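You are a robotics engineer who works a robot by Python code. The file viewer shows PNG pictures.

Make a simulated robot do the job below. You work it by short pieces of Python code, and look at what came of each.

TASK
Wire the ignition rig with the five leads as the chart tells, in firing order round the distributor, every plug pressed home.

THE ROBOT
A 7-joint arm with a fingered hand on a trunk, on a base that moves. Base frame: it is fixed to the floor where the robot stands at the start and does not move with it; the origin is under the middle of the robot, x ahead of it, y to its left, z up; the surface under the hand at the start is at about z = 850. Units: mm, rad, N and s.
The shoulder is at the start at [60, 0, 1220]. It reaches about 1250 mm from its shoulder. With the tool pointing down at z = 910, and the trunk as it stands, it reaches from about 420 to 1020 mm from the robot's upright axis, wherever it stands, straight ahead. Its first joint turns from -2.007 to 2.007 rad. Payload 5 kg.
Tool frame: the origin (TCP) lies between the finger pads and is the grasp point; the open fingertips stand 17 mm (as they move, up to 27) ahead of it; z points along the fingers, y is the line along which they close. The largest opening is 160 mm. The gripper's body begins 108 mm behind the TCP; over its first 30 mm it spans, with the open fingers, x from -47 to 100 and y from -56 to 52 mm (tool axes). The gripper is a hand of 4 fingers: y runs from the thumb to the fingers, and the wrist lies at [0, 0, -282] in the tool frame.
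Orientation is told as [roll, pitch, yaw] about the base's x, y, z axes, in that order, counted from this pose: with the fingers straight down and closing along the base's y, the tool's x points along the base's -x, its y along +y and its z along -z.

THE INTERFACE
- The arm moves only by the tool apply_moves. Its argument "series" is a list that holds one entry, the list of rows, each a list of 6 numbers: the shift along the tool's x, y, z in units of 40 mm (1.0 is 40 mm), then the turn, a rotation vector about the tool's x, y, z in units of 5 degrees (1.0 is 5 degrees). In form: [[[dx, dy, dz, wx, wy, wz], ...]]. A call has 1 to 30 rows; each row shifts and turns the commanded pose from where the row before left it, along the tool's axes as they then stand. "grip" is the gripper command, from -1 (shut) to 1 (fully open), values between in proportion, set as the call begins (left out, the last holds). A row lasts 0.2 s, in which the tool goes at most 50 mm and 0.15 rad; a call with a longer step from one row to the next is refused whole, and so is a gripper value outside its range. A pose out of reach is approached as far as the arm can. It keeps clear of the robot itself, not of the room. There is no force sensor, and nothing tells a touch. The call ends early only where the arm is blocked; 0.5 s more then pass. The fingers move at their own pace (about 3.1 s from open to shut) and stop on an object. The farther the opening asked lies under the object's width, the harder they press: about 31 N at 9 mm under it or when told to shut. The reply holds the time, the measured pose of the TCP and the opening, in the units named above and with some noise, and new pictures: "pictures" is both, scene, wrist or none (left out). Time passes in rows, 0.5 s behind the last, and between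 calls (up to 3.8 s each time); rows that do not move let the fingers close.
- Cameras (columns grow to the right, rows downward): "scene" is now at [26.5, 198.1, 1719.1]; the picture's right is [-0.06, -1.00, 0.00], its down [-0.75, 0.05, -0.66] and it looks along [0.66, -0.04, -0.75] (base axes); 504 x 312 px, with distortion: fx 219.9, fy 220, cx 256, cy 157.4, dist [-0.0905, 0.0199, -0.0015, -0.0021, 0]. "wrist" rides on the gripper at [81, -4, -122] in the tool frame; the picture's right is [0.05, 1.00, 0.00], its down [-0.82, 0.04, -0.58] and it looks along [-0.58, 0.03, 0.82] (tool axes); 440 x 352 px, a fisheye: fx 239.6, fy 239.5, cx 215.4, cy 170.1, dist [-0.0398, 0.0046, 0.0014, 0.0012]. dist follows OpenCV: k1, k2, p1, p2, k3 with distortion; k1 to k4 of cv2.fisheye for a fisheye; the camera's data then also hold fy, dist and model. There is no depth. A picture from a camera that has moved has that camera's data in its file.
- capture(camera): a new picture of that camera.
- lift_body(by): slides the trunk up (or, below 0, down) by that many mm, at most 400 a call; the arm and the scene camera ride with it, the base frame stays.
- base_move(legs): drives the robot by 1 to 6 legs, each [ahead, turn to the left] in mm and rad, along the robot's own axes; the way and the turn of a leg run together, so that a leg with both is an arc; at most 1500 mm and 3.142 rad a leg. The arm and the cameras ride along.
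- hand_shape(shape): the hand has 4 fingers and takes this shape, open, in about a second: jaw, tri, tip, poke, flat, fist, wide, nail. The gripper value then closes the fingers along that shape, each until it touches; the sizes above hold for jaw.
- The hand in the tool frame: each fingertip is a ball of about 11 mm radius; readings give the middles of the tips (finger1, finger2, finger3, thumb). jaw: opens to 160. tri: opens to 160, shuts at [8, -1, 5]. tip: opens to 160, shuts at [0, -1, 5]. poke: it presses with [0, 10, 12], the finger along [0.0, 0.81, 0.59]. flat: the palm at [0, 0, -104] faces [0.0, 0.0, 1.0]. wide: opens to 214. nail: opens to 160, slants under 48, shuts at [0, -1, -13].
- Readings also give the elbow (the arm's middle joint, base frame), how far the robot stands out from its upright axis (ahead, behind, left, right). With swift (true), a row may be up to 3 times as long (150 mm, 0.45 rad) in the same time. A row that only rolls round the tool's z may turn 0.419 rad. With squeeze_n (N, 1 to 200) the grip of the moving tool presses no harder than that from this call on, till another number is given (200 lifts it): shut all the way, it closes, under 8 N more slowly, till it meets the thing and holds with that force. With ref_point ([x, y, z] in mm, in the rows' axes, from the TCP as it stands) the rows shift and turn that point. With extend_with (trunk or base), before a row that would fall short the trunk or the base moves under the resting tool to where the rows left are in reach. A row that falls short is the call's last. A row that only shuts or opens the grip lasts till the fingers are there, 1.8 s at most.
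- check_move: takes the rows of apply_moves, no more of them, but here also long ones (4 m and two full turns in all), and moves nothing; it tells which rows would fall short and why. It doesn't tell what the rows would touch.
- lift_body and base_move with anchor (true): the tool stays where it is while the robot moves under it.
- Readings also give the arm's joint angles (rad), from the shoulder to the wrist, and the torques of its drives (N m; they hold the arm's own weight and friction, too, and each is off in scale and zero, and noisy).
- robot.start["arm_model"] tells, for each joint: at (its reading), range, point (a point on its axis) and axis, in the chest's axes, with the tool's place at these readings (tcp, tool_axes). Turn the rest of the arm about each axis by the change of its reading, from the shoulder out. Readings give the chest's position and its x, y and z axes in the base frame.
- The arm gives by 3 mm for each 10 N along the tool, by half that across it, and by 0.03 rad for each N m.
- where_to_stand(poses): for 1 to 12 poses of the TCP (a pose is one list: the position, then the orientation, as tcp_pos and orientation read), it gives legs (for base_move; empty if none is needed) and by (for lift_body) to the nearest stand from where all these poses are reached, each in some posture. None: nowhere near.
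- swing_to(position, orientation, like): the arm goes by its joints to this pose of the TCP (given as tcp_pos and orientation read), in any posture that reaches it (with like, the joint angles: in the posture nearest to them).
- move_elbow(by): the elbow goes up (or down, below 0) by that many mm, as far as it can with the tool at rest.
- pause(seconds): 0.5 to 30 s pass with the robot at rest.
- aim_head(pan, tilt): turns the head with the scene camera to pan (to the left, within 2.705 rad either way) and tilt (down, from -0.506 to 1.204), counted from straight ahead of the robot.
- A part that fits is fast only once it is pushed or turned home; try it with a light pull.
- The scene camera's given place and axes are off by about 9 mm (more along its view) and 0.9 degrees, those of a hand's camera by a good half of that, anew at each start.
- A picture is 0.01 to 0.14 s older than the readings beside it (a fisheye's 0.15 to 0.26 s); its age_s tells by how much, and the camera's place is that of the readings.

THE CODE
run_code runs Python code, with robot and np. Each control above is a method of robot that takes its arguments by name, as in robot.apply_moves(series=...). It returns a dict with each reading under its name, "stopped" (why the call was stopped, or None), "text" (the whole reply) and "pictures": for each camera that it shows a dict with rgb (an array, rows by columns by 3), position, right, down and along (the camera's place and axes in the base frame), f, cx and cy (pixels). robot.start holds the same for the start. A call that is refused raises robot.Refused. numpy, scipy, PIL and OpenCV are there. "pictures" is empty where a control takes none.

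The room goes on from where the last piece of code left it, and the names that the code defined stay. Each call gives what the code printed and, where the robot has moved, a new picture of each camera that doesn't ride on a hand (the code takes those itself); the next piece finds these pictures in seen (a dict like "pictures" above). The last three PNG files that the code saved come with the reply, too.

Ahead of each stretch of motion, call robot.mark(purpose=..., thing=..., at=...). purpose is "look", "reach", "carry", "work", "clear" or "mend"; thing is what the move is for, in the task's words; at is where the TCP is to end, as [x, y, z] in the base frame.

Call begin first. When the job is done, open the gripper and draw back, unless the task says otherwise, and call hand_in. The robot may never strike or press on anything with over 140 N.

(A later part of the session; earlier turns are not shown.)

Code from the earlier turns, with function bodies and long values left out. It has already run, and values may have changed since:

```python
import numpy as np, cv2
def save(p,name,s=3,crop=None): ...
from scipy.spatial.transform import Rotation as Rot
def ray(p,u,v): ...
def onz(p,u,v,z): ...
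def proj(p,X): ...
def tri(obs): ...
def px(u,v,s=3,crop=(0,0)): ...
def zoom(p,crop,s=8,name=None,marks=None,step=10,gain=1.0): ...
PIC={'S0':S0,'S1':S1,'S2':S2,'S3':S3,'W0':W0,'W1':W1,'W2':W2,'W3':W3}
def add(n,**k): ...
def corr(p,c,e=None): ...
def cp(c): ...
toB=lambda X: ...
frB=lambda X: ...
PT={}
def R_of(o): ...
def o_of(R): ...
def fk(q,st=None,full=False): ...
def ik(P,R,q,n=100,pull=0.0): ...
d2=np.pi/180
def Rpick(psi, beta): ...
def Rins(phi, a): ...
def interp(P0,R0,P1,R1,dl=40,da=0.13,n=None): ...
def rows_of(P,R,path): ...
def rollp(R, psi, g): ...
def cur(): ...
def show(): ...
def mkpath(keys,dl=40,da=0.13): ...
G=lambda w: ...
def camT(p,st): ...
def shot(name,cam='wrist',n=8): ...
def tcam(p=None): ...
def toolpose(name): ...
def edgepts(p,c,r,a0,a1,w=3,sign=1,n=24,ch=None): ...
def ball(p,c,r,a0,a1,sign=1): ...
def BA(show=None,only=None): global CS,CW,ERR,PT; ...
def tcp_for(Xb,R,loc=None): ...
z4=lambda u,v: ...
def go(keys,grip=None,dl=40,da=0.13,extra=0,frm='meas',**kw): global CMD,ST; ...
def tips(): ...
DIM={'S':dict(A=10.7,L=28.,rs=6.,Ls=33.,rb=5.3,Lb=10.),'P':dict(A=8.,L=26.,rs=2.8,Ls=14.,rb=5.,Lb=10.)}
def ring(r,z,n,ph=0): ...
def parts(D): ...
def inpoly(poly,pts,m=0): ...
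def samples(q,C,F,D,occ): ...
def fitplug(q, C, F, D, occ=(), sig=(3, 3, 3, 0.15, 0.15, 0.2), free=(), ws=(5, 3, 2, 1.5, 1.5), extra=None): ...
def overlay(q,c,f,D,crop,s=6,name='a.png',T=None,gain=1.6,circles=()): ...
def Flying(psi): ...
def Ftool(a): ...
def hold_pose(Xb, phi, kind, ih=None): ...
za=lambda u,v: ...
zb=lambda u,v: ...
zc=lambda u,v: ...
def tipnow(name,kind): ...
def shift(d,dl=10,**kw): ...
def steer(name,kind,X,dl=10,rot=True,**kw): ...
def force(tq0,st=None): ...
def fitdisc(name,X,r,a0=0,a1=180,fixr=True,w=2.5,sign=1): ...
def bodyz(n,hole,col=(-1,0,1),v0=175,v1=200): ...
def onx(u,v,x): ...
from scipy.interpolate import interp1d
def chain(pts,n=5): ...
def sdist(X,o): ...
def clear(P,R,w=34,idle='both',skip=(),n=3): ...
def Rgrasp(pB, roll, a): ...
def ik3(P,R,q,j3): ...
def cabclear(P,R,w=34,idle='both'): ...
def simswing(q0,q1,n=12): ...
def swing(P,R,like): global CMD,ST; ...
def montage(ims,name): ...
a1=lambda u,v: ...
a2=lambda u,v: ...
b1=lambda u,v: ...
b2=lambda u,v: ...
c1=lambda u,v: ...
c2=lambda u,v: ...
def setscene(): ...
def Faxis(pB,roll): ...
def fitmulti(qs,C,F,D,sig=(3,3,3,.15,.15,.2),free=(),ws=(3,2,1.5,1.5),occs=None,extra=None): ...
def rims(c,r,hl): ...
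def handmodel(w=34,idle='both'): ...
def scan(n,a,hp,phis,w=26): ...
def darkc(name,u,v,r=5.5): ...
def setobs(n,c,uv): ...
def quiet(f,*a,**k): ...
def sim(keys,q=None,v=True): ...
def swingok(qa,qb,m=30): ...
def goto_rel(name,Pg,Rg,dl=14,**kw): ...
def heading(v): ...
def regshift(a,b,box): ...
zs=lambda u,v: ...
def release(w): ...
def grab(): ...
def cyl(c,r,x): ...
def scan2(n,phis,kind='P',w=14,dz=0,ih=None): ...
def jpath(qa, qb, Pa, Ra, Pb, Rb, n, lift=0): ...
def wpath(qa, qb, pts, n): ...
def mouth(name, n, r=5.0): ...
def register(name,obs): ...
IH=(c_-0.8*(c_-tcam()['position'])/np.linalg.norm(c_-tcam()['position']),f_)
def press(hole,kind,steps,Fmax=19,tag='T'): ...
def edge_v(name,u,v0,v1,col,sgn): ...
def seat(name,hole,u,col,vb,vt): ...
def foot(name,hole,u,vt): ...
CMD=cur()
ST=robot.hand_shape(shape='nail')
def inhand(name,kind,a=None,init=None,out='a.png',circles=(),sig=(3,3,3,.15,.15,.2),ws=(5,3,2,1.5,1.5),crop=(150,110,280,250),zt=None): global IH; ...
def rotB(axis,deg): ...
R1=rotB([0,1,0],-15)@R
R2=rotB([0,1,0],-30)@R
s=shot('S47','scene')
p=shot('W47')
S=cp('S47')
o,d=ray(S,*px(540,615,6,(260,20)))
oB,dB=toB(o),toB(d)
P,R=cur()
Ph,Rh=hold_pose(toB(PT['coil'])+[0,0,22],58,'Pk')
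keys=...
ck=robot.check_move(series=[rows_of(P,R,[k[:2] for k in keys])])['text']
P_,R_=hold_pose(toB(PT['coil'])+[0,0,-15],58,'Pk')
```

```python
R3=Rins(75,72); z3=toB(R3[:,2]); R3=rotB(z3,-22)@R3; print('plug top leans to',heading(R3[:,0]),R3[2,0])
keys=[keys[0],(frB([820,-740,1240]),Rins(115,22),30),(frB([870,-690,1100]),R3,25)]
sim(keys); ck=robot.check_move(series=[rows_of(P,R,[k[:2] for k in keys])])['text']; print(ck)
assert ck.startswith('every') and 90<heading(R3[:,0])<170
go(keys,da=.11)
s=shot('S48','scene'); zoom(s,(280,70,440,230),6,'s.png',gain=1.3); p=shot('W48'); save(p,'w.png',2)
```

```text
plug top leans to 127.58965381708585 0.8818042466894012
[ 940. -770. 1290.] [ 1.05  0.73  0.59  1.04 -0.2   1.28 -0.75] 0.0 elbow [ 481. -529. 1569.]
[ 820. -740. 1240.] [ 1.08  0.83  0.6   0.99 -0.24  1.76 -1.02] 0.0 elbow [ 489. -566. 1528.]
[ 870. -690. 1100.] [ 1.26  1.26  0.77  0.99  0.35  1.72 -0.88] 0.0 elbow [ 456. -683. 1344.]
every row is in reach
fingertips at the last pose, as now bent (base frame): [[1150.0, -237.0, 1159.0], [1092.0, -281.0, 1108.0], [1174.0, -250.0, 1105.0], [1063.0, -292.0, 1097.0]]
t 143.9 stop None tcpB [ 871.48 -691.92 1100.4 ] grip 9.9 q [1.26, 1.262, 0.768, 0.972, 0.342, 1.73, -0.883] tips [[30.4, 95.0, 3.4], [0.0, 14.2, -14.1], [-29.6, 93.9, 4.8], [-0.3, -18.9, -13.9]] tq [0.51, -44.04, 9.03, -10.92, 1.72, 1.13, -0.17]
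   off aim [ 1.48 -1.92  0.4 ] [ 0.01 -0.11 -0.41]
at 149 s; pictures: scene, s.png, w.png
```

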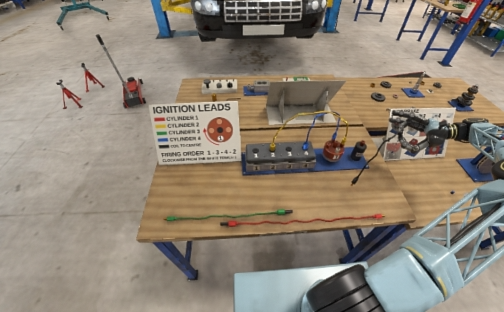

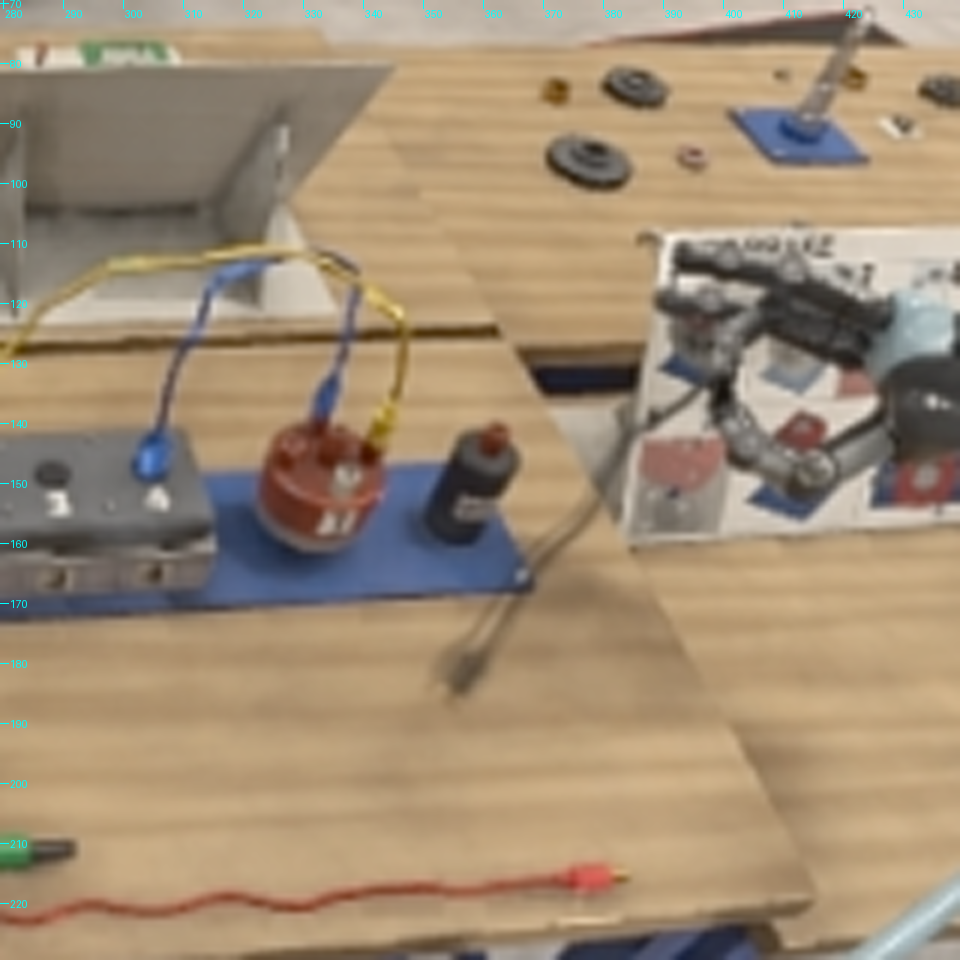

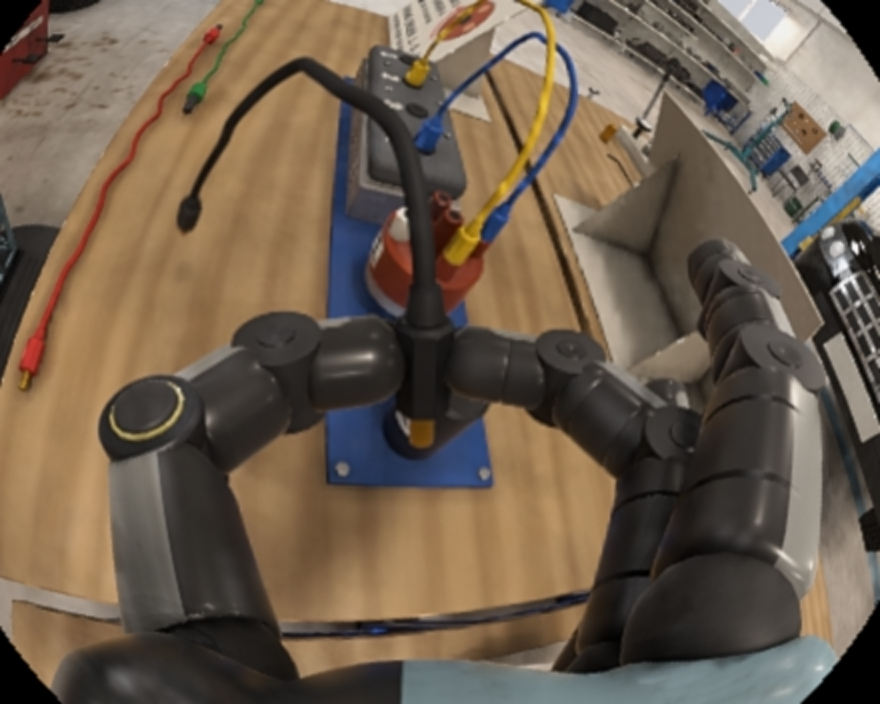

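```python
quiet(inhand,'W48','Pk',init=IH,zt=-12.5,sig=(.5,1,.5,.1,.05,.2))
Ph,Rh=hold_pose(toB(PT['coil'])+[0,0,20],68,'Pk'); P,R=cur()
keys=[(Ph+frB([-25,-15,22]),interp(P,R,Ph,Rh,n=3)[1][1],16),(Ph,Rh,10)]
sim(keys); ck=robot.check_move(series=[rows_of(P,R,[k[:2] for k in keys]+[(Ph-[0,0,45],Rh)])])['text']; print(ck); print(clear(Ph-[0,0,35]-17*Rh[:,2],Rh,40,skip=('coilT',)))
assert ck.startswith('every')
go(keys,da=.06)
p=shot('W49'); inhand('W49','Pk',init=IH,zt=-12.5,sig=(.5,1,.5,.1,.05,.2),circles=[(PT['coil'],8.5),(PT['coil'],5)]); save(p,'w.png',2)
```

```text
[ 950. -628. 1049.] [ 1.17  1.45  0.79  0.93  0.55  1.69 -0.63] 0.0 elbow [ 504. -678. 1251.]
[ 975. -613. 1027.] [ 1.15  1.53  0.81  0.91  0.66  1.67 -0.52] 0.0 elbow [ 514. -674. 1208.]
every row is in reach
fingertips at the last pose, as now bent (base frame): [[1235.0, -154.0, 1009.0], [1154.0, -170.0, 979.0], [1233.0, -145.0, 950.0], [1121.0, -172.0, 979.0]]
[(23.5, 'th', 'coil'), (24.9, 'thtip', 'coil'), (25.7, 'f2tip', 'coil')]
t 155.8 stop None tcpB [ 974.03 -611.75 1026.5 ] grip 9.6 q [1.152, 1.531, 0.81, 0.92, 0.66, 1.662, -0.52] tips [[30.4, 95.0, 3.4], [0.0, 14.2, -14.1], [-29.6, 93.9, 4.8], [-0.3, -18.9, -13.9]] tq [0.23, -44.59, 9.99, -7.19, 1.84, 1.45, -0.28]
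   off aim [-1.22  1.15 -0.02] [ 0.02 -0.01  0.36]
in hand: centre [ -2.2   -1.19 -11.81] a 97.4 side 1.3 pinch in plug [ 0.97 -0.19 -2.09] tip [-30.71  -0.53 -15.53] res 0.12 | tipB [ 969.09 -622.05  993.79] axisB [ 0.    0.01 -1.  ]
at 158 s; pictures: scene, a.png, w.png
```

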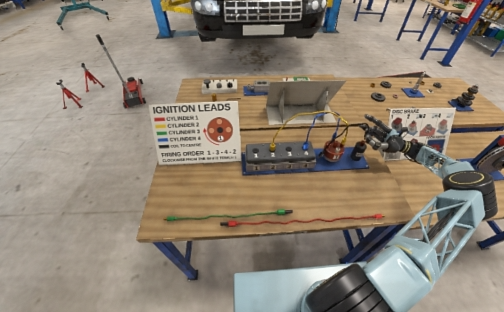

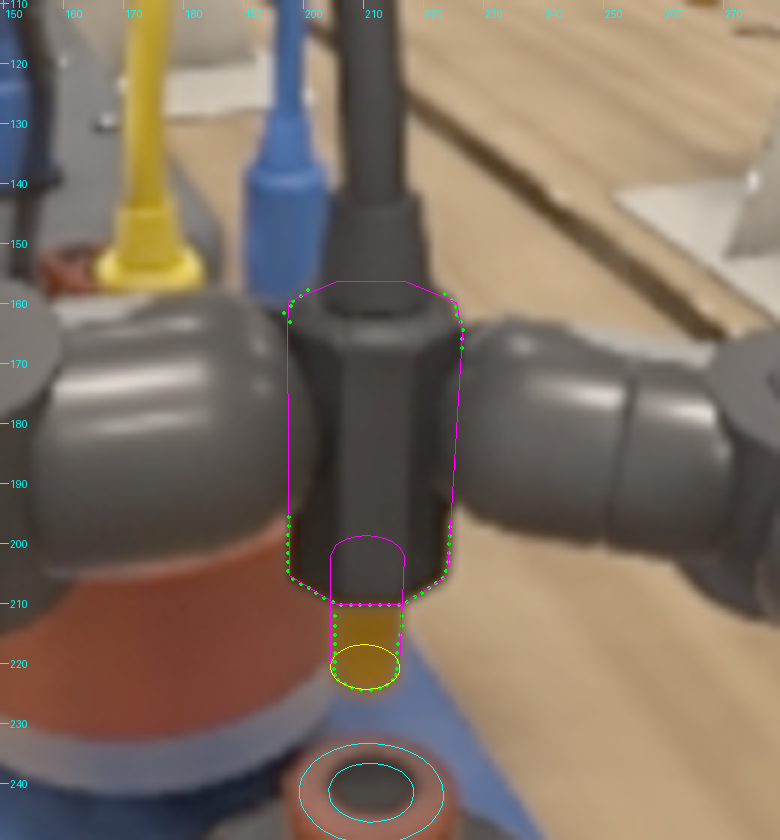

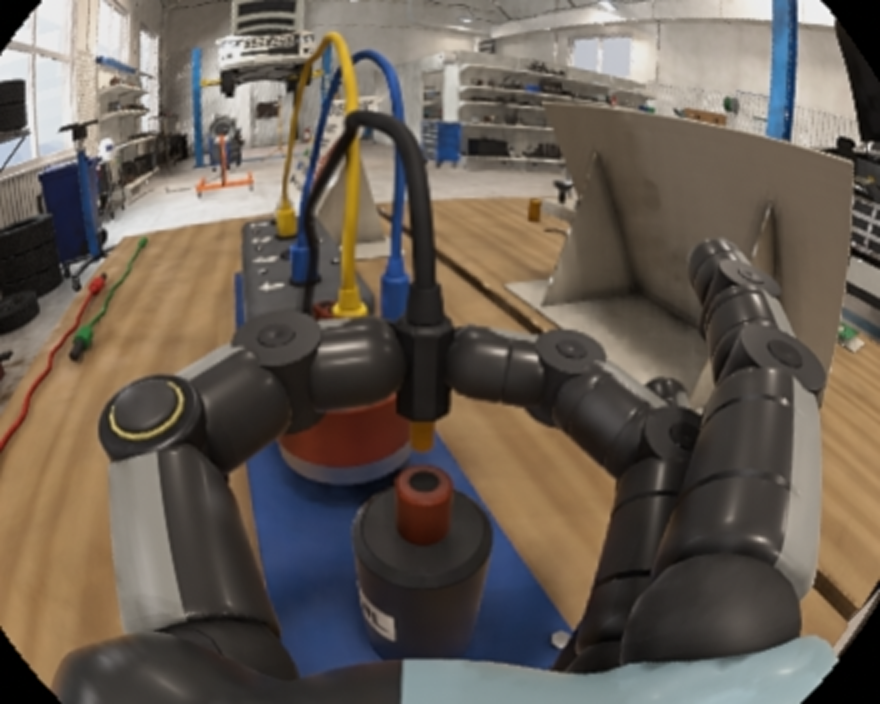

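```python
s=shot('S49','scene'); zoom(s,(285,100,385,185),11,'s.png',gain=1.5); zoom(PIC['W49'],(125,30,235,180),7,'w.png',gain=1.8)
```

```text
at 163 s; pictures: s.png, w.png
```

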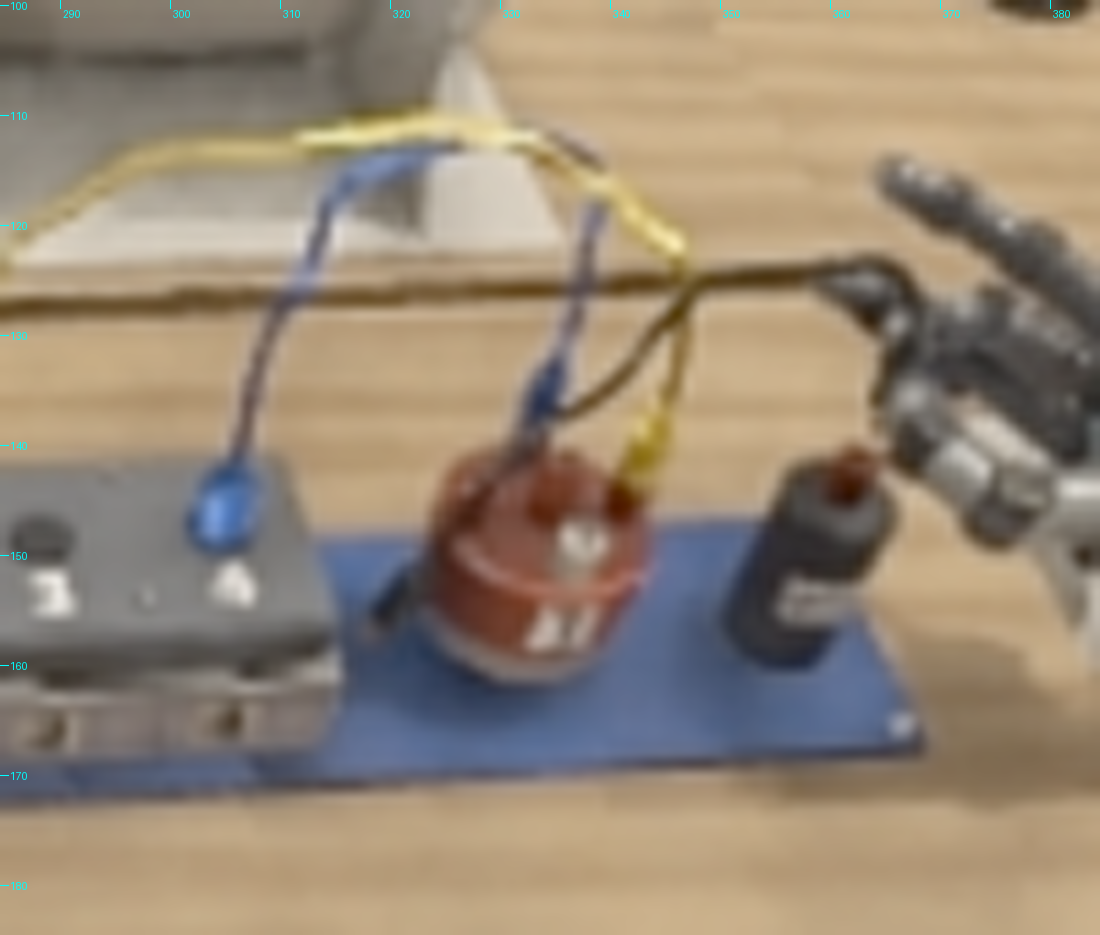

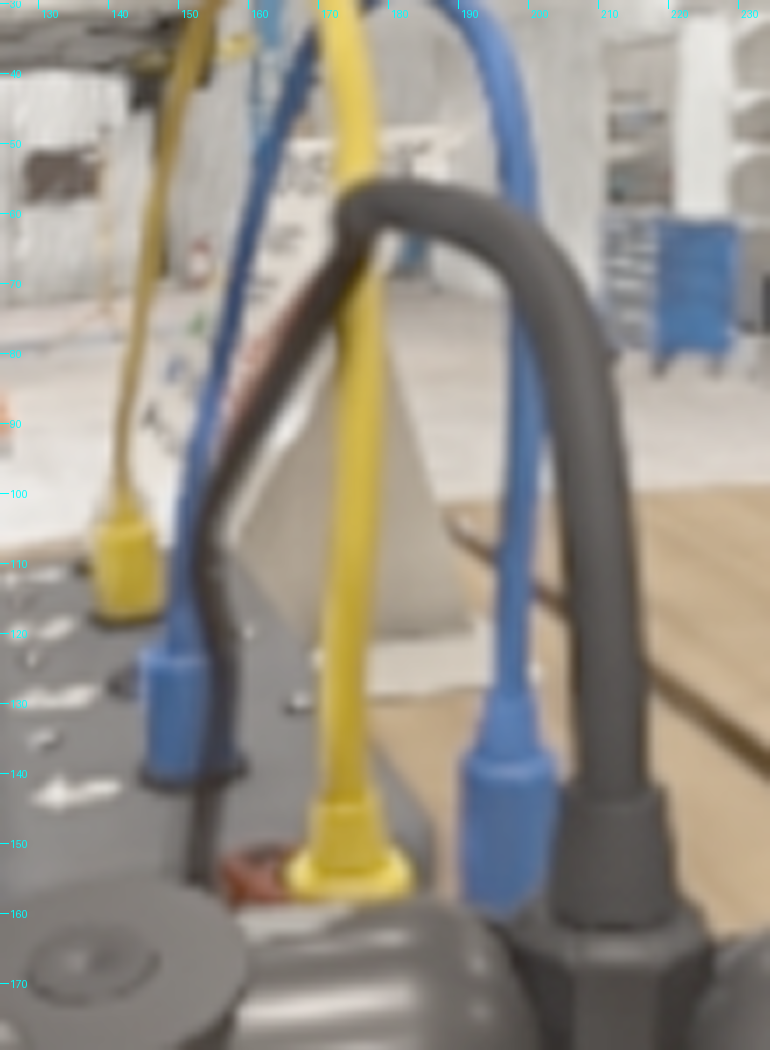

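```python
S=cp('S49'); W=cp('W49'); zs=lambda u,v:px(u,v,11,(285,100)); zw=lambda u,v:px(u,v,7,(125,30))
print('scene check',proj(S,[PT['t1'],PT['coil'],PT['scrFR']]),zs(582,542),zs(853,460),zs(902,724))
cw=np.array([zw(*a) for a in [(380,205),(350,250),(290,350),(225,470),(207,540),(218,660),(208,780),(200,880)]]); cwd=interp1d(np.arange(len(cw)),cw,axis=0)(np.linspace(0,len(cw)-1,200))
for a in [(690,290),(620,380),(550,425),(510,470),(460,530)]:
    R_=[tri([(S,*zs(*a)),(W,*u)]) for u in cwd]; k=np.argmin([r_[1][0] for r_ in R_]); print(a,toB(R_[k][0]),R_[k][1],k)
for z in (870,885,900,915,930): print(z,'tip',toB(onz(S,*zs(372,628),z)),'body',toB(onz(S,*zs(397,597),z+27)))
X,e=tri([(cp('S48'),*px(462,675,6,(280,70))),(cp('W48'),*px(189,213,2))]); print('before',toB(X),e)
```

```text
scene check [[337.56 148.66]
 [362.47 141.09]
 [366.32 165.27]] (337.45454545454544, 148.8181818181818) (362.0909090909091, 141.36363636363637) (366.54545454545456, 165.36363636363637)
(690, 290) [ 969.9  -508.97 1077.5 ] [0.1, 0.1] 43
(620, 380) [ 956.91 -485.43 1040.42] [0.0, 0.0] 113
(550, 425) [ 960.29 -463.8  1012.34] [0.0, 0.0] 145
(510, 470) [ 958.75 -452.14  987.73] [0.1, 0.1] 172
(460, 530) [ 955.43 -435.    959.46] [3.4, 3.4] 199
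870 tip [ 973.42 -420.81  870.  ] body [ 968.41 -425.31  897.  ]
885 tip [ 960.68 -414.06  885.  ] body [ 955.34 -418.26  912.  ]
900 tip [ 947.95 -407.32  900.  ] body [ 942.28 -411.21  927.  ]
915 tip [ 935.21 -400.57  915.  ] body [ 929.22 -404.15  942.  ]
930 tip [ 922.48 -393.82  930.  ] body [ 916.16 -397.1   957.  ]
before [ 754.97 -512.88  952.02] [5.6, 5.6]
at 163 s; pictures: none, as the robot has not moved
```

```python
def simrows(path,q=None):
    q=np.array(ST['joint angles'] if q is None else q); Q=[]
    for k in path: q,e=ik(k[0],k[1],q,30); Q.append(np.r_[q,e])
    return np.array(Q)
P,R=cur()
Pc,Rc=hold_pose(toB(PT['tc'])+[0,0,18],-42,'Pk')
kA=(frB([850,-625,1085]),Rins(62,78),25); qa=sim([kA])
RD_=Rins(-42,75); RD_=rotB(toB(RD_[:,2]),22)@RD_; print('leans to',heading(RD_[:,0]))
kD=(frB([875,-520,1100]),RD_,25)
for j3 in (.3,.5,.7):
    qb,e=ik3(kD[0],kD[1],[.4,.8,.2,2,.8,-1.2,1.5],j3)
    mid=wpath(qa,qb,[kA[0],frB([800,-640,1180]),frB([810,-590,1180]),kD[0]],26)
    Q=simrows(mid+mkpath([kD,(Pc,Rc)])[-6:],qa); print(j3,qb,e,'end',Q[25],Q[-1],'max step',np.abs(np.diff(Q[:26,:7],axis=0)).max(0))
for m in mid[::3]: print(toB(m[0]).round(),'hand heading',round(heading(m[1][:,2])),'tilt',round(np.degrees(np.arccos(-m[1][2,2]))),'lean',round(heading(m[1][:,0])),round(np.degrees(np.arccos(m[1][2,0]))))
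```

```text
[ 850. -625. 1085.] [ 1.41  1.13  0.74  1.44  0.57  1.38 -0.64] 0.0 elbow [ 384. -686. 1403.]
leans to -99.35639107287531
0.3 [ 0.54  0.57  0.3   2.45  0.5  -1.26  1.74] 8.852058480453521e-09 end [ 1.07  0.81  0.91  2.45  0.46 -1.46  1.34  0.  ] [ 0.66  1.13  0.56  2.12  0.24 -1.89  1.12  0.  ] max step [0.11 0.11 0.16 0.07 0.07 0.12 0.11]
0.5 [ 0.72  0.61  0.5   2.45  0.5  -1.31  1.63] 1.7038520577403134e-07 end [ 1.16  0.91  1.02  2.45  0.44 -1.51  1.23  0.  ] [ 0.73  1.17  0.63  2.12  0.17 -1.9   1.03  0.  ] max step [0.15 0.11 0.21 0.07 0.08 0.13 0.1 ]
0.7 [ 0.9   0.69  0.7   2.45  0.49 -1.38  1.51] 4.9219301286156865e-06 end [ 1.22  1.01  1.11  2.45  0.41 -1.56  1.12  0.  ] [ 0.79  1.22  0.7   2.12  0.11 -1.92  0.95  0.  ] max step [0.19 0.11 0.26 0.08 0.1  0.16 0.11]
[ 843. -631. 1098.] hand heading 58 tilt 72 lean 47 18
[ 822. -646. 1133.] hand heading 42 tilt 53 lean 30 38
[ 807. -651. 1162.] hand heading 19 tilt 39 lean 19 51
[ 800. -639. 1180.] hand heading -10 tilt 37 lean 10 55
[ 804. -608. 1183.] hand heading -28 tilt 42 lean 2 52
[ 816. -576. 1175.] hand heading -35 tilt 50 lean -5 44
[ 831. -553. 1158.] hand heading -37 tilt 58 lean -18 33
[ 849. -536. 1135.] hand heading -39 tilt 65 lean -45 25
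[ 868. -524. 1109.] hand heading -41 tilt 73 lean -87 24
at 163 s; pictures: none, as the robot has not moved
```

```python
qb,e=ik3(kD[0],kD[1],[.4,.8,.2,2,.8,-1.2,1.5],0.1)
mid=wpath(qa,qb,[kA[0],frB([800,-640,1180]),frB([810,-590,1180]),kD[0]],25)
Q=simrows(mid+interp(kD[0],kD[1],Pc,Rc,n=6),qa); print(Q[::3])
rows=rows_of(P,R,[kA[:2]]+[m[:2] for m in mid]+[(Pc,Rc),(Pc-[0,0,42],Rc)]); print(np.abs(np.linalg.norm(np.array(rows)[1:-2,3:],axis=1)).max()*5*d2); print(robot.check_move(series=[rows])['text'])
def handmodel_nail():
    M=handmodel0(34,'both'); 
    M['f2tip']=[np.array([0,17,-12.5,11])]; M['thtip']=[np.array([0,-21,-14,12.7])]
    M['f2']=chain([(0,17,-12.5,11),(0,43,-18,12),(0,66,-53,14),(0,35,-107,17)])[1:]+rims((0,43,-18),11,11)
    M['th']=chain([(0,-21,-14,12.7),(0,-45,-22,14),(0,-72,-56,16),(0,-35,-108,22)])[1:]+rims((0,-45,-22),12.7,13)+rims((0,-72,-56),14,16)
    return {k:np.array(v) for k,v in M.items()}
handmodel0=handmodel; NAIL=True
def handmodel(w=34,idle='both'): return handmodel_nail() if NAIL else handmodel0(w,idle)
for phi in (-30,-36,-42,-48):
  for dz in (-8,-15):
    P_,R_=hold_pose(toB(PT['tc'])+[0,0,dz],phi,'Pk'); print(phi,dz,clear(P_,R_,skip=('tcT',),n=5))
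```

```text
[[ 1.42  1.01  0.7   1.52  0.58  1.28 -0.54  0.  ]
 [ 1.39  0.67  0.59  1.74  0.59  0.98 -0.27  0.  ]
 [ 1.3   0.41  0.49  1.93  0.59  0.67  0.02  0.  ]
 [ 1.16  0.24  0.42  2.1   0.59  0.36  0.31  0.  ]
 [ 1.    0.16  0.38  2.25  0.64  0.04  0.54  0.  ]
 [ 1.13  0.19  0.66  2.37  0.68 -0.31  0.76  0.  ]
 [ 1.11  0.31  0.76  2.43  0.64 -0.67  1.03  0.  ]
 [ 1.04  0.5   0.79  2.46  0.59 -1.04  1.25  0.  ]
 [ 0.95  0.72  0.77  2.45  0.48 -1.4   1.46  0.  ]
 [ 0.74  0.92  0.61  2.31  0.39 -1.69  1.33  0.  ]
 [ 0.58  1.09  0.47  2.12  0.31 -1.86  1.21  0.  ]]
0.17807227038671458
every row is in reach
fingertips at the last pose, as now bent (base frame): [[1065.0, -138.0, 1015.0], [1078.0, -56.0, 985.0], [1074.0, -139.0, 956.0], [1087.0, -25.0, 986.0]]
-30 -8 [(0.4, 'f2', 'pR'), (2.3, 'f2tip', 'pR'), (12.2, 'palm', 'block'), (12.2, 'thtip', 'pB'), (14.6, 'th', 'pB')]
-30 -15 [(0.4, 'f2', 'pR'), (2.3, 'f2tip', 'pR'), (9.2, 'palm', 'block'), (12.2, 'thtip', 'pB'), (13.2, 'th', 'tLT')]
-36 -8 [(2.7, 'palm', 'block'), (3.0, 'f2', 'pR'), (4.0, 'f2tip', 'pR'), (10.1, 'thtip', 'pB'), (12.0, 'th', 'pB')]
-36 -15 [(-1.7, 'palm', 'block'), (3.0, 'f2', 'pR'), (4.0, 'f2tip', 'pR'), (10.1, 'thtip', 'pB'), (12.0, 'th', 'pB')]
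-42 -8 [(-3.6, 'palm', 'block'), (5.6, 'f2', 'pR'), (5.8, 'f2tip', 'pR'), (8.0, 'thtip', 'pB'), (9.3, 'th', 'pB')]
-42 -15 [(-10.1, 'palm', 'block'), (5.6, 'f2', 'pR'), (5.8, 'f2tip', 'pR'), (8.0, 'thtip', 'pB'), (9.3, 'th', 'pB')]
-48 -8 [(-5.9, 'palm', 'block'), (5.9, 'thtip', 'pB'), (6.6, 'th', 'pB'), (7.6, 'f2tip', 'pR'), (8.2, 'f2', 'pR')]
-48 -15 [(-12.1, 'palm', 'block'), (5.9, 'thtip', 'pB'), (6.6, 'th', 'pB'), (7.6, 'f2tip', 'pR'), (8.2, 'f2', 'pR')]
at 168 s; pictures: scene
```

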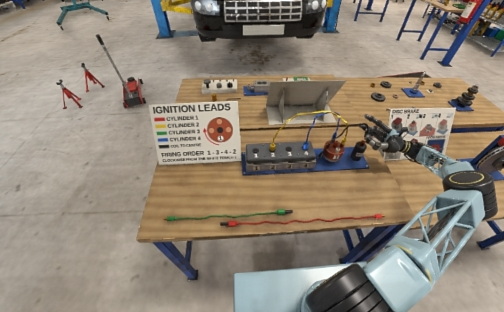

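```python
RD_=Rins(-36,75); RD_=rotB(toB(RD_[:,2]),24)@RD_; kD=(frB([875,-520,1100]),RD_,25)
qb,e=ik3(kD[0],kD[1],[.4,.8,.2,2,.8,-1.2,1.5],0.1)
mid=wpath(qa,qb,[kA[0],frB([800,-640,1180]),frB([810,-590,1180]),kD[0]],31)
print(min(cabclear(m[0],m[1]) for m in mid))
robot.mark(purpose='carry',thing='black lead to centre tower',at=[float(v) for v in Pc])
go([kA]+mid,da=.148)
s=shot('S50','scene',n=3); zoom(s,(280,70,440,230),6,'s.png',gain=1.3); p=shot('W50'); save(p,'w.png',2)
inhand('W50','Pk',init=IH,zt=-12.5,sig=(.5,1,.5,.15,.05,.2))
```

```text
(67.7, 'th', 'yellow')
t 176.4 stop None tcpB [ 874.7  -519.12 1098.1 ] grip 9.5 q [1.077, 0.754, 0.829, 2.475, 0.326, -1.36, 1.443] tips [[29.5, 94.8, 4.5], [0.4, 13.5, -12.1], [-29.6, 93.9, 4.8], [0.0, -17.9, -14.7]] tq [0.89, -25.46, 6.94, -4.63, -1.26, -1.44, -0.28]
   off aim [-0.3   0.88 -1.9 ] [-0.07  0.11  0.28]
in hand: centre [ -1.96  -1.14 -12.45] a 104.5 side 1.2 pinch in plug [ 0.54 -0.15 -1.88] tip [-29.79  -0.55 -19.64] res 0.14 | tipB [ 860.9  -493.98 1077.92] axisB [-0.16  0.58 -0.8 ]
at 180 s; pictures: scene, s.png, w.png, a.png
```

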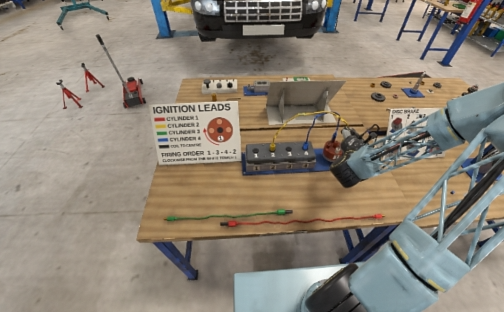

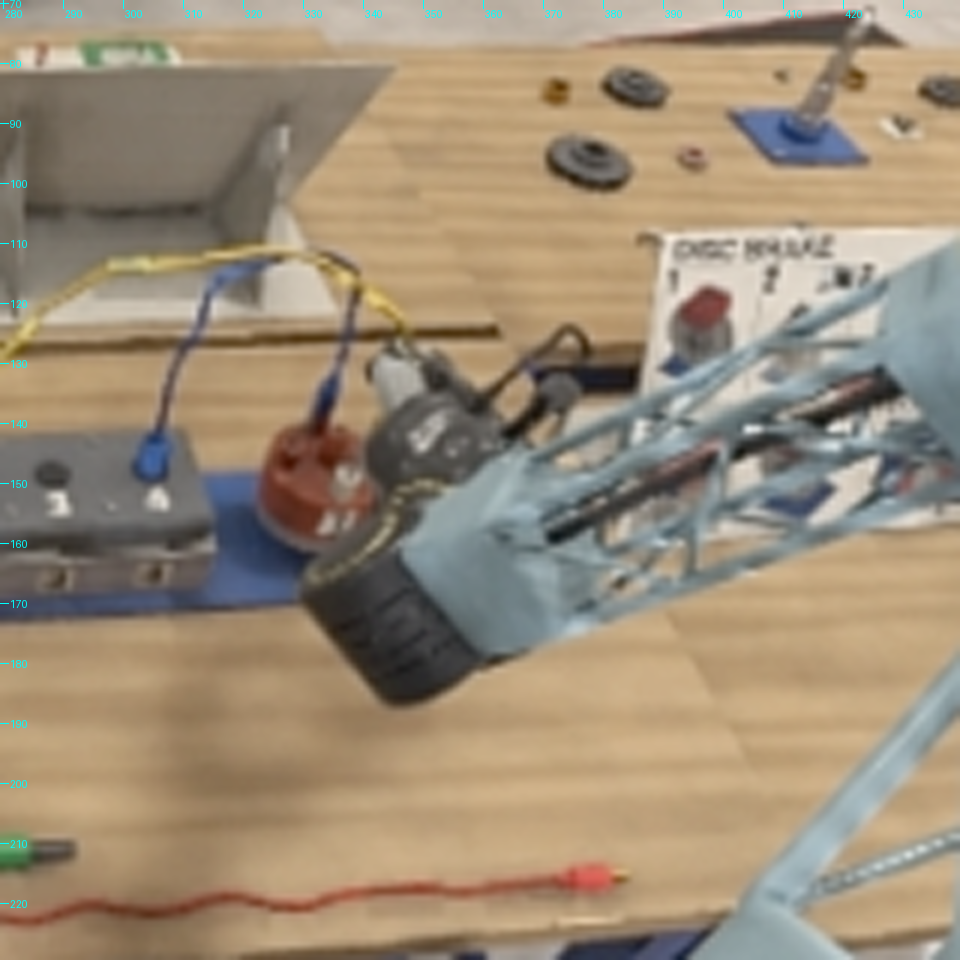

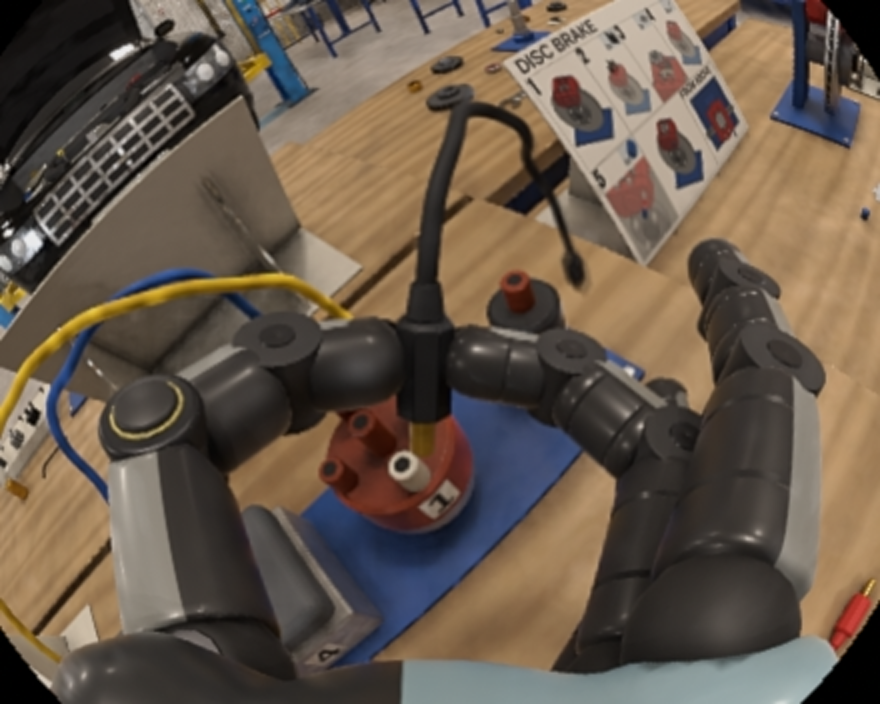

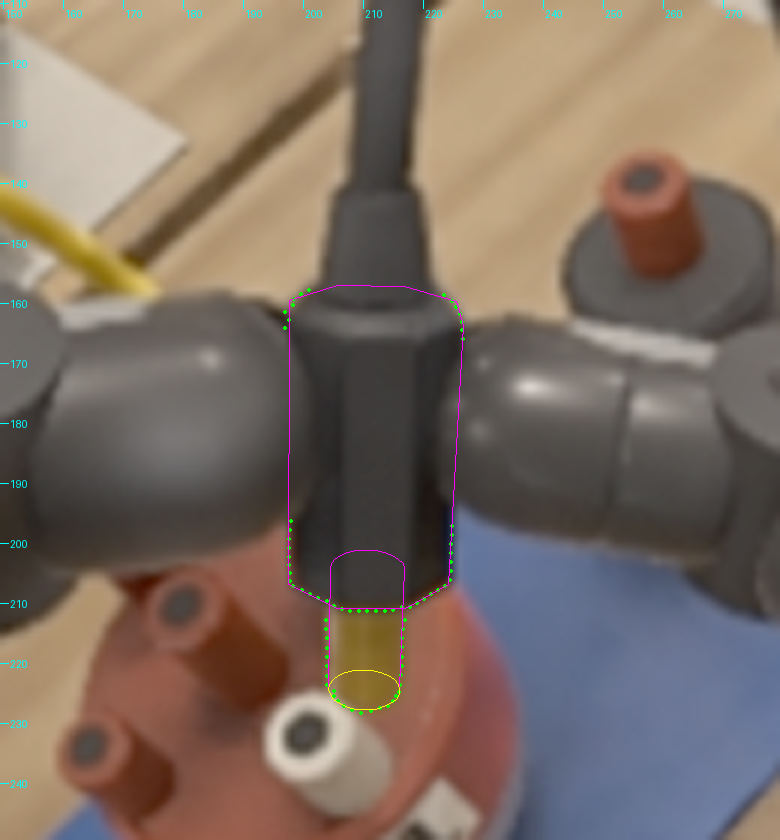

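```python
def pose_tip(X,R,kind):
    c,f=IH; D=DIM[kind]; return X-R@(c+f[:,2]*(D['L']/2+D['Ls']))
Rh=Rins(-36,92); Ph=pose_tip(PT['tc']+[0,0,14],Rh,'Pk'); P,R=cur()
keys=[(Ph+frB([-40,12,22]),interp(P,R,Ph,Rh,n=3)[1][1],14),(Ph,Rh,10)]
sim(keys); ck=robot.check_move(series=[rows_of(P,R,[k[:2] for k in keys]+[(Ph-[0,0,35],Rh)])])['text']; print(ck); print(clear(Ph,Rh,skip=('tcT',),n=4),clear(Ph-[0,0,16],Rh,skip=('tcT',),n=4))
assert ck.startswith('every')
go(keys,da=.06)
p=shot('W51',n=5); register('W51',{n:mouth('W51',n) for n in ['tc','tL','t1']}); inhand('W51','Pk',init=IH,zt=-12.5,sig=(.5,1,.5,.15,.05,.2),circles=[(PT['tc'],8.5),(PT['tc'],5)],crop=(150,130,280,270)); save(p,'w.png',2)
s=shot('S51','scene',n=3); zoom(s,(280,90,420,210),7,'s.png',gain=1.3)
```

```text
[ 945. -483. 1046.] [ 0.77  0.99  0.64  2.3   0.25 -1.68  1.22] 0.0 elbow [ 610. -517. 1465.]
[ 985. -495. 1024.] [ 0.69  1.07  0.53  2.16  0.18 -1.72  1.12] 0.0 elbow [ 645. -504. 1428.]
every row is in reach
fingertips at the last pose, as now bent (base frame): [[1087.0, -141.0, 1020.0], [1087.0, -58.0, 989.0], [1089.0, -140.0, 960.0], [1091.0, -26.0, 989.0]]
[(8.6, 'f2', 'pR'), (9.6, 'f2tip', 'pR'), (11.5, 'thtip', 'pB'), (12.8, 'th', 'pB')] [(-3.3, 'f2', 'pR'), (-1.4, 'f2tip', 'pR'), (3.2, 'thtip', 'pB'), (5.3, 'th', 'pB')]
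t 186.7 stop None tcpB [ 984.71 -494.72 1024.4 ] grip 9.6 q [0.698, 1.068, 0.538, 2.168, 0.173, -1.721, 1.117] tips [[29.5, 94.8, 4.5], [0.4, 13.5, -12.1], [-29.6, 93.9, 4.8], [0.3, -19.0, -15.5]] tq [0.86, -34.34, 6.64, -3.79, -1.05, -1.3, -0.18]
   off aim [-0.25  0.29  0.51] [ 0.05 -0.12 -0.06]
tc seen-pred [-0.77 -1.12] r 4.6
tL seen-pred [-0.71 -0.91] r 4.6
t1 seen-pred [-0.21 -0.81] r 5.0
reg [-0.31 -0.24 -0.95] res [ 0.2  0.1  0.  -0.  -0.2 -0. ]
in hand: centre [ -1.79  -1.23 -12.44] a 104.7 side 1.0 pinch in plug [ 0.53 -0.22 -1.72] tip [-29.6   -0.72 -19.71] res 0.22 | tipB [ 969.45 -483.92  993.15] axisB [-0.19  0.11 -0.97]
at 190 s; pictures: scene, a.png, w.png, s.png
```

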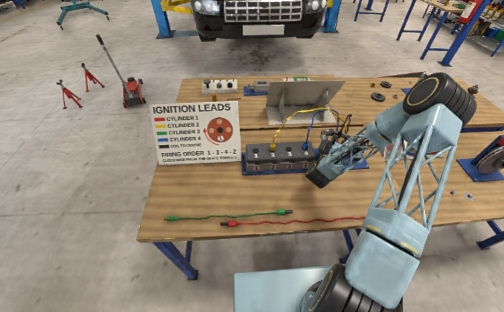

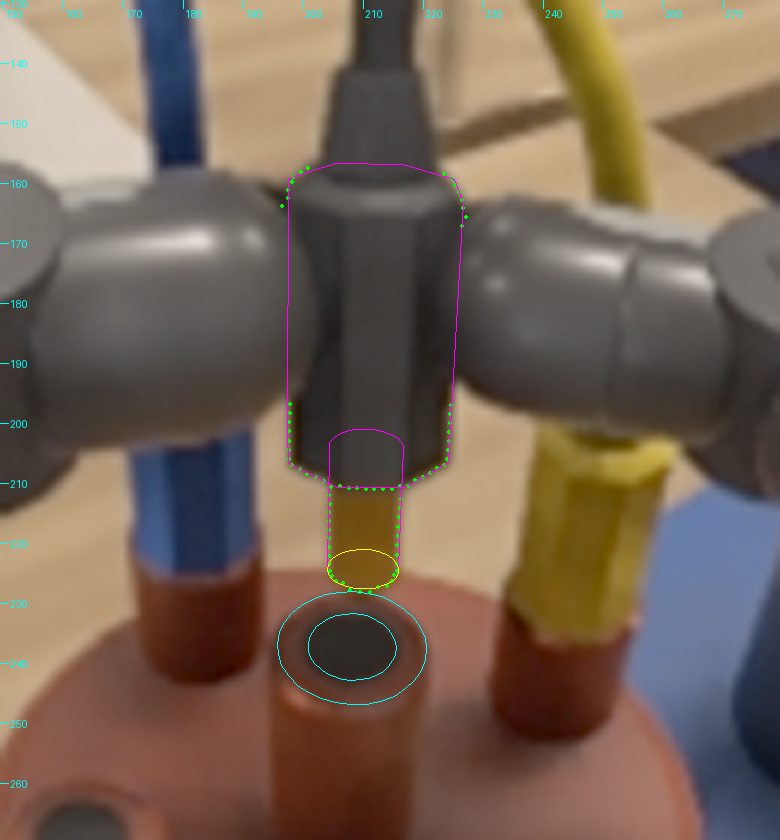

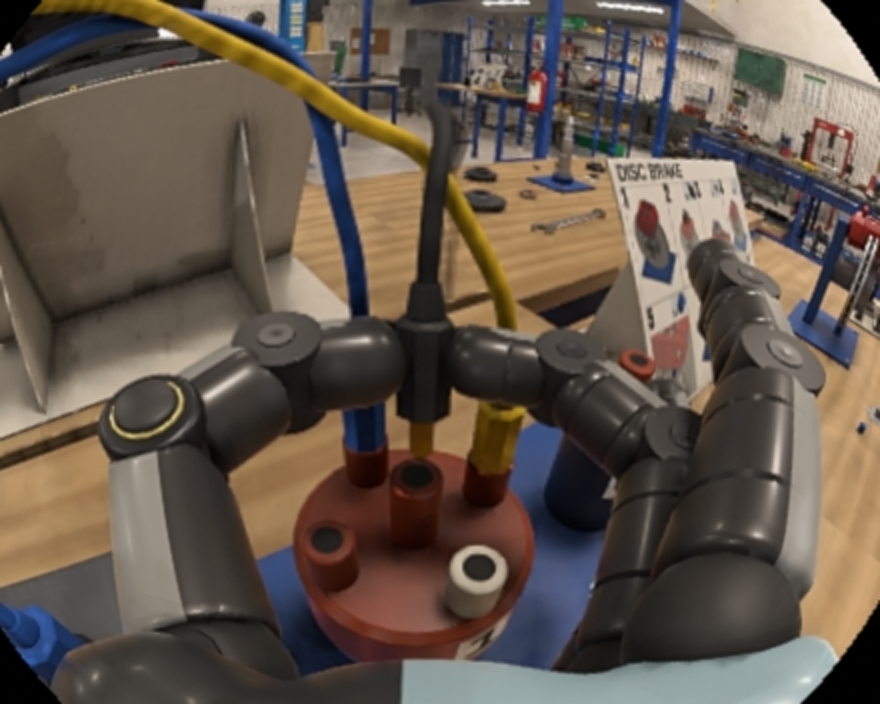

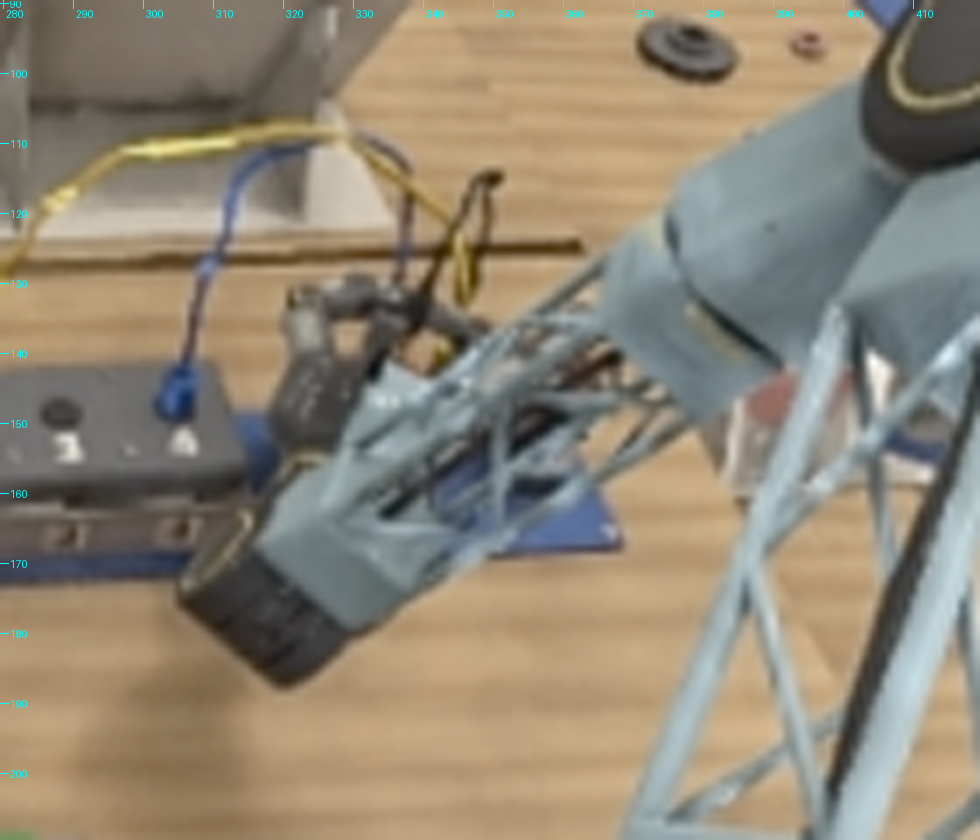

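```python
def steer2(name,kind,X,Rnew,dl=5,da=.04,**kw):
    t,ax=tipnow(name,kind); P,R=CMD; Pm,Rm=toolpose(name); Q=Rnew@Rm.T
    go([(P+(X-t)+(t-Pm)-Q@(t-Pm),Q@R,dl)],frm='cmd',da=da,**kw)
R1=Rins(-38,99); print(clear(pose_tip(PT['tc']+[0,0,-5],R1,'Pk'),R1,skip=('tcT',),n=4))
steer2('W51','Pk',PT['tc']+[0,0,2.5],R1); TQ0=ST['joint torques']
p=shot('W52',n=5); register('W52',{n:mouth('W52',n) for n in ['tL','t1']}); inhand('W52','Pk',init=IH,zt=-12.5,sig=(.2,1,.2,.1,.05,.2),ws=(2,1.5,1.5),circles=[(PT['tc'],8.5),(PT['tc'],5)],crop=(150,130,280,270)); save(p,'w.png',2)
```

```text
[(-0.8, 'palm', 'block'), (0.5, 'f2', 'pR'), (1.7, 'f2tip', 'pR'), (5.9, 'thtip', 'pB')]
t 191.7 stop None tcpB [ 982.79 -492.65 1013.9 ] grip 9.5 q [0.651, 1.155, 0.497, 2.108, 0.134, -1.888, 1.127] tips [[29.5, 94.8, 4.5], [0.4, 13.5, -12.1], [-29.6, 93.9, 4.8], [0.4, -19.1, -14.4]] tq [-0.98, -34.65, 6.26, -3.79, -1.01, -1.61, -0.23]
   off aim [ 0.58  0.22 -0.87] [ 0.11  0.15 -0.06]
tL seen-pred [-0.16 -0.52] r 4.4
t1 seen-pred [ 0.24 -0.25] r 4.7
reg [ 0.13 -0.09 -0.54] res [ 0.1  0.1 -0.1 -0.1]
in hand: centre [ -1.73  -1.27 -12.4 ] a 108.4 side 0.6 pinch in plug [ 0.65 -0.28 -1.61] tip [-29.02  -0.94 -21.46] res 0.24 | tipB [ 969.79 -482.01  981.65] axisB [-0.13  0.09 -0.99]
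at 193 s; pictures: scene, a.png, w.png
```

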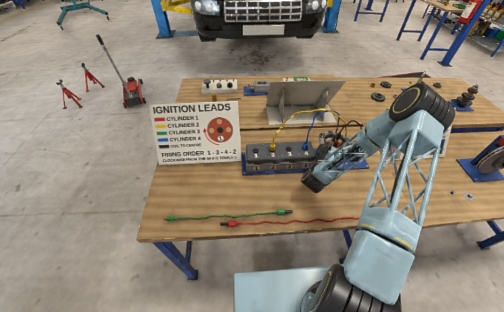

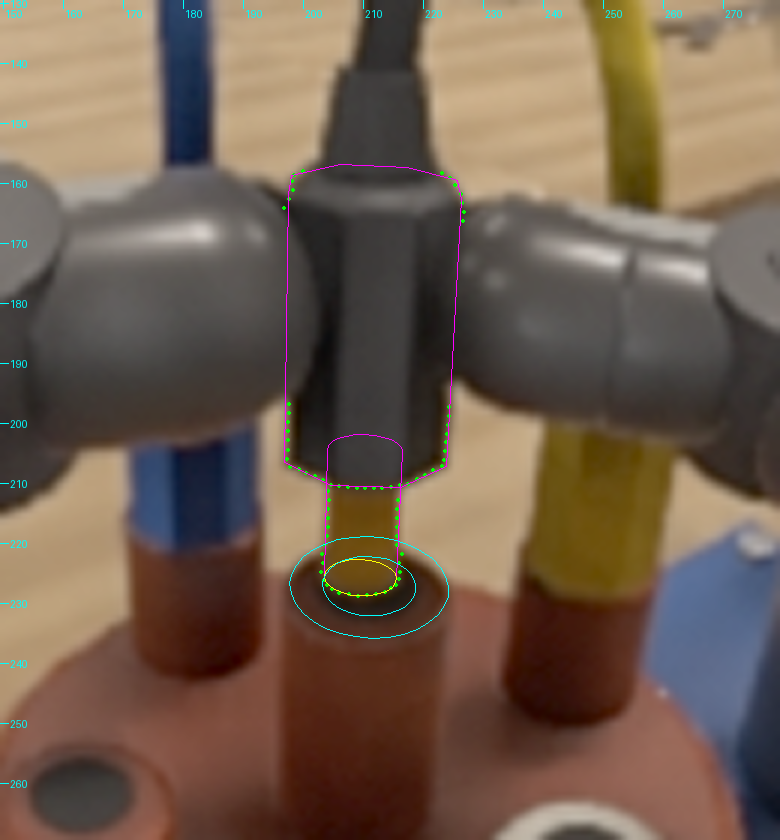

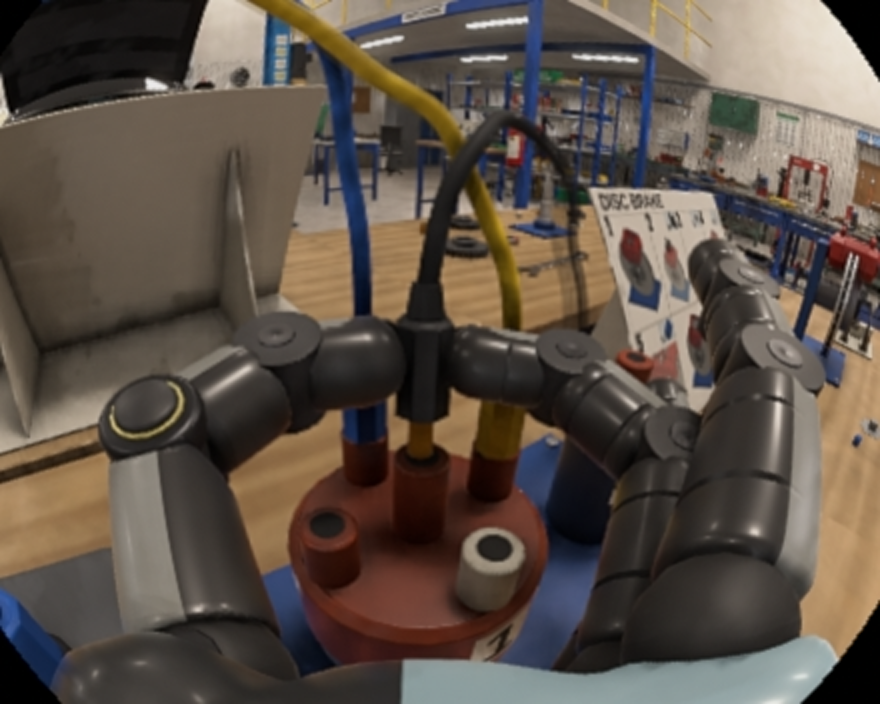

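```python
robot.mark(purpose='work',thing='press black plug into centre tower',at=[float(v) for v in cur()[0]-[0,0,17]])
fw=frB([np.cos(-38*d2),np.sin(-38*d2),0]); rt=frB([np.sin(-38*d2),-np.cos(-38*d2),0])
shift(0.9*fw+0.5*rt+[0,0,-8],dl=3)
p=shot('W53',n=4); print(force(TQ0)); register('W53',{n:mouth('W53',n) for n in ['tL','t1']}); inhand('W53','Pk',init=IH,zt=-12.5,sig=(.2,1,.2,.03,.03,.1),ws=(1.5,),circles=[(PT['tc'],8.5)],crop=(150,130,280,270)); zoom(p,(180,190,240,250),10,'b.png',gain=2)
```

```text
t 194.0 stop None tcpB [ 983.41 -493.7  1011.1 ] grip 9.5 q [0.651, 1.166, 0.492, 2.103, 0.129, -1.888, 1.131] tips [[29.5, 94.8, 4.5], [0.4, 13.5, -12.1], [-29.6, 93.9, 4.8], [-0.4, -19.2, -14.6]] tq [-0.12, -28.96, 4.55, -1.64, 0.24, 1.15, -0.22]
   off aim [0.8  0.12 4.33] [-0.07  0.15  0.03]
[-1.57  1.18 10.06]
tL seen-pred [-1.36 -2.08] r 4.5
t1 seen-pred [-1.15 -1.75] r 4.6
reg [-0.89 -0.28 -1.06] res [ 0.   0.1 -0.  -0.1]
in hand: centre [ -1.68  -1.25 -12.32] a 107.2 side 0.7 pinch in plug [ 0.68 -0.24 -1.55] tip [-29.14  -0.92 -20.81] res 0.17 | tipB [ 969.98 -483.23  977.16] axisB [-0.12  0.08 -0.99]
at 195 s; pictures: scene, a.png, b.png
```

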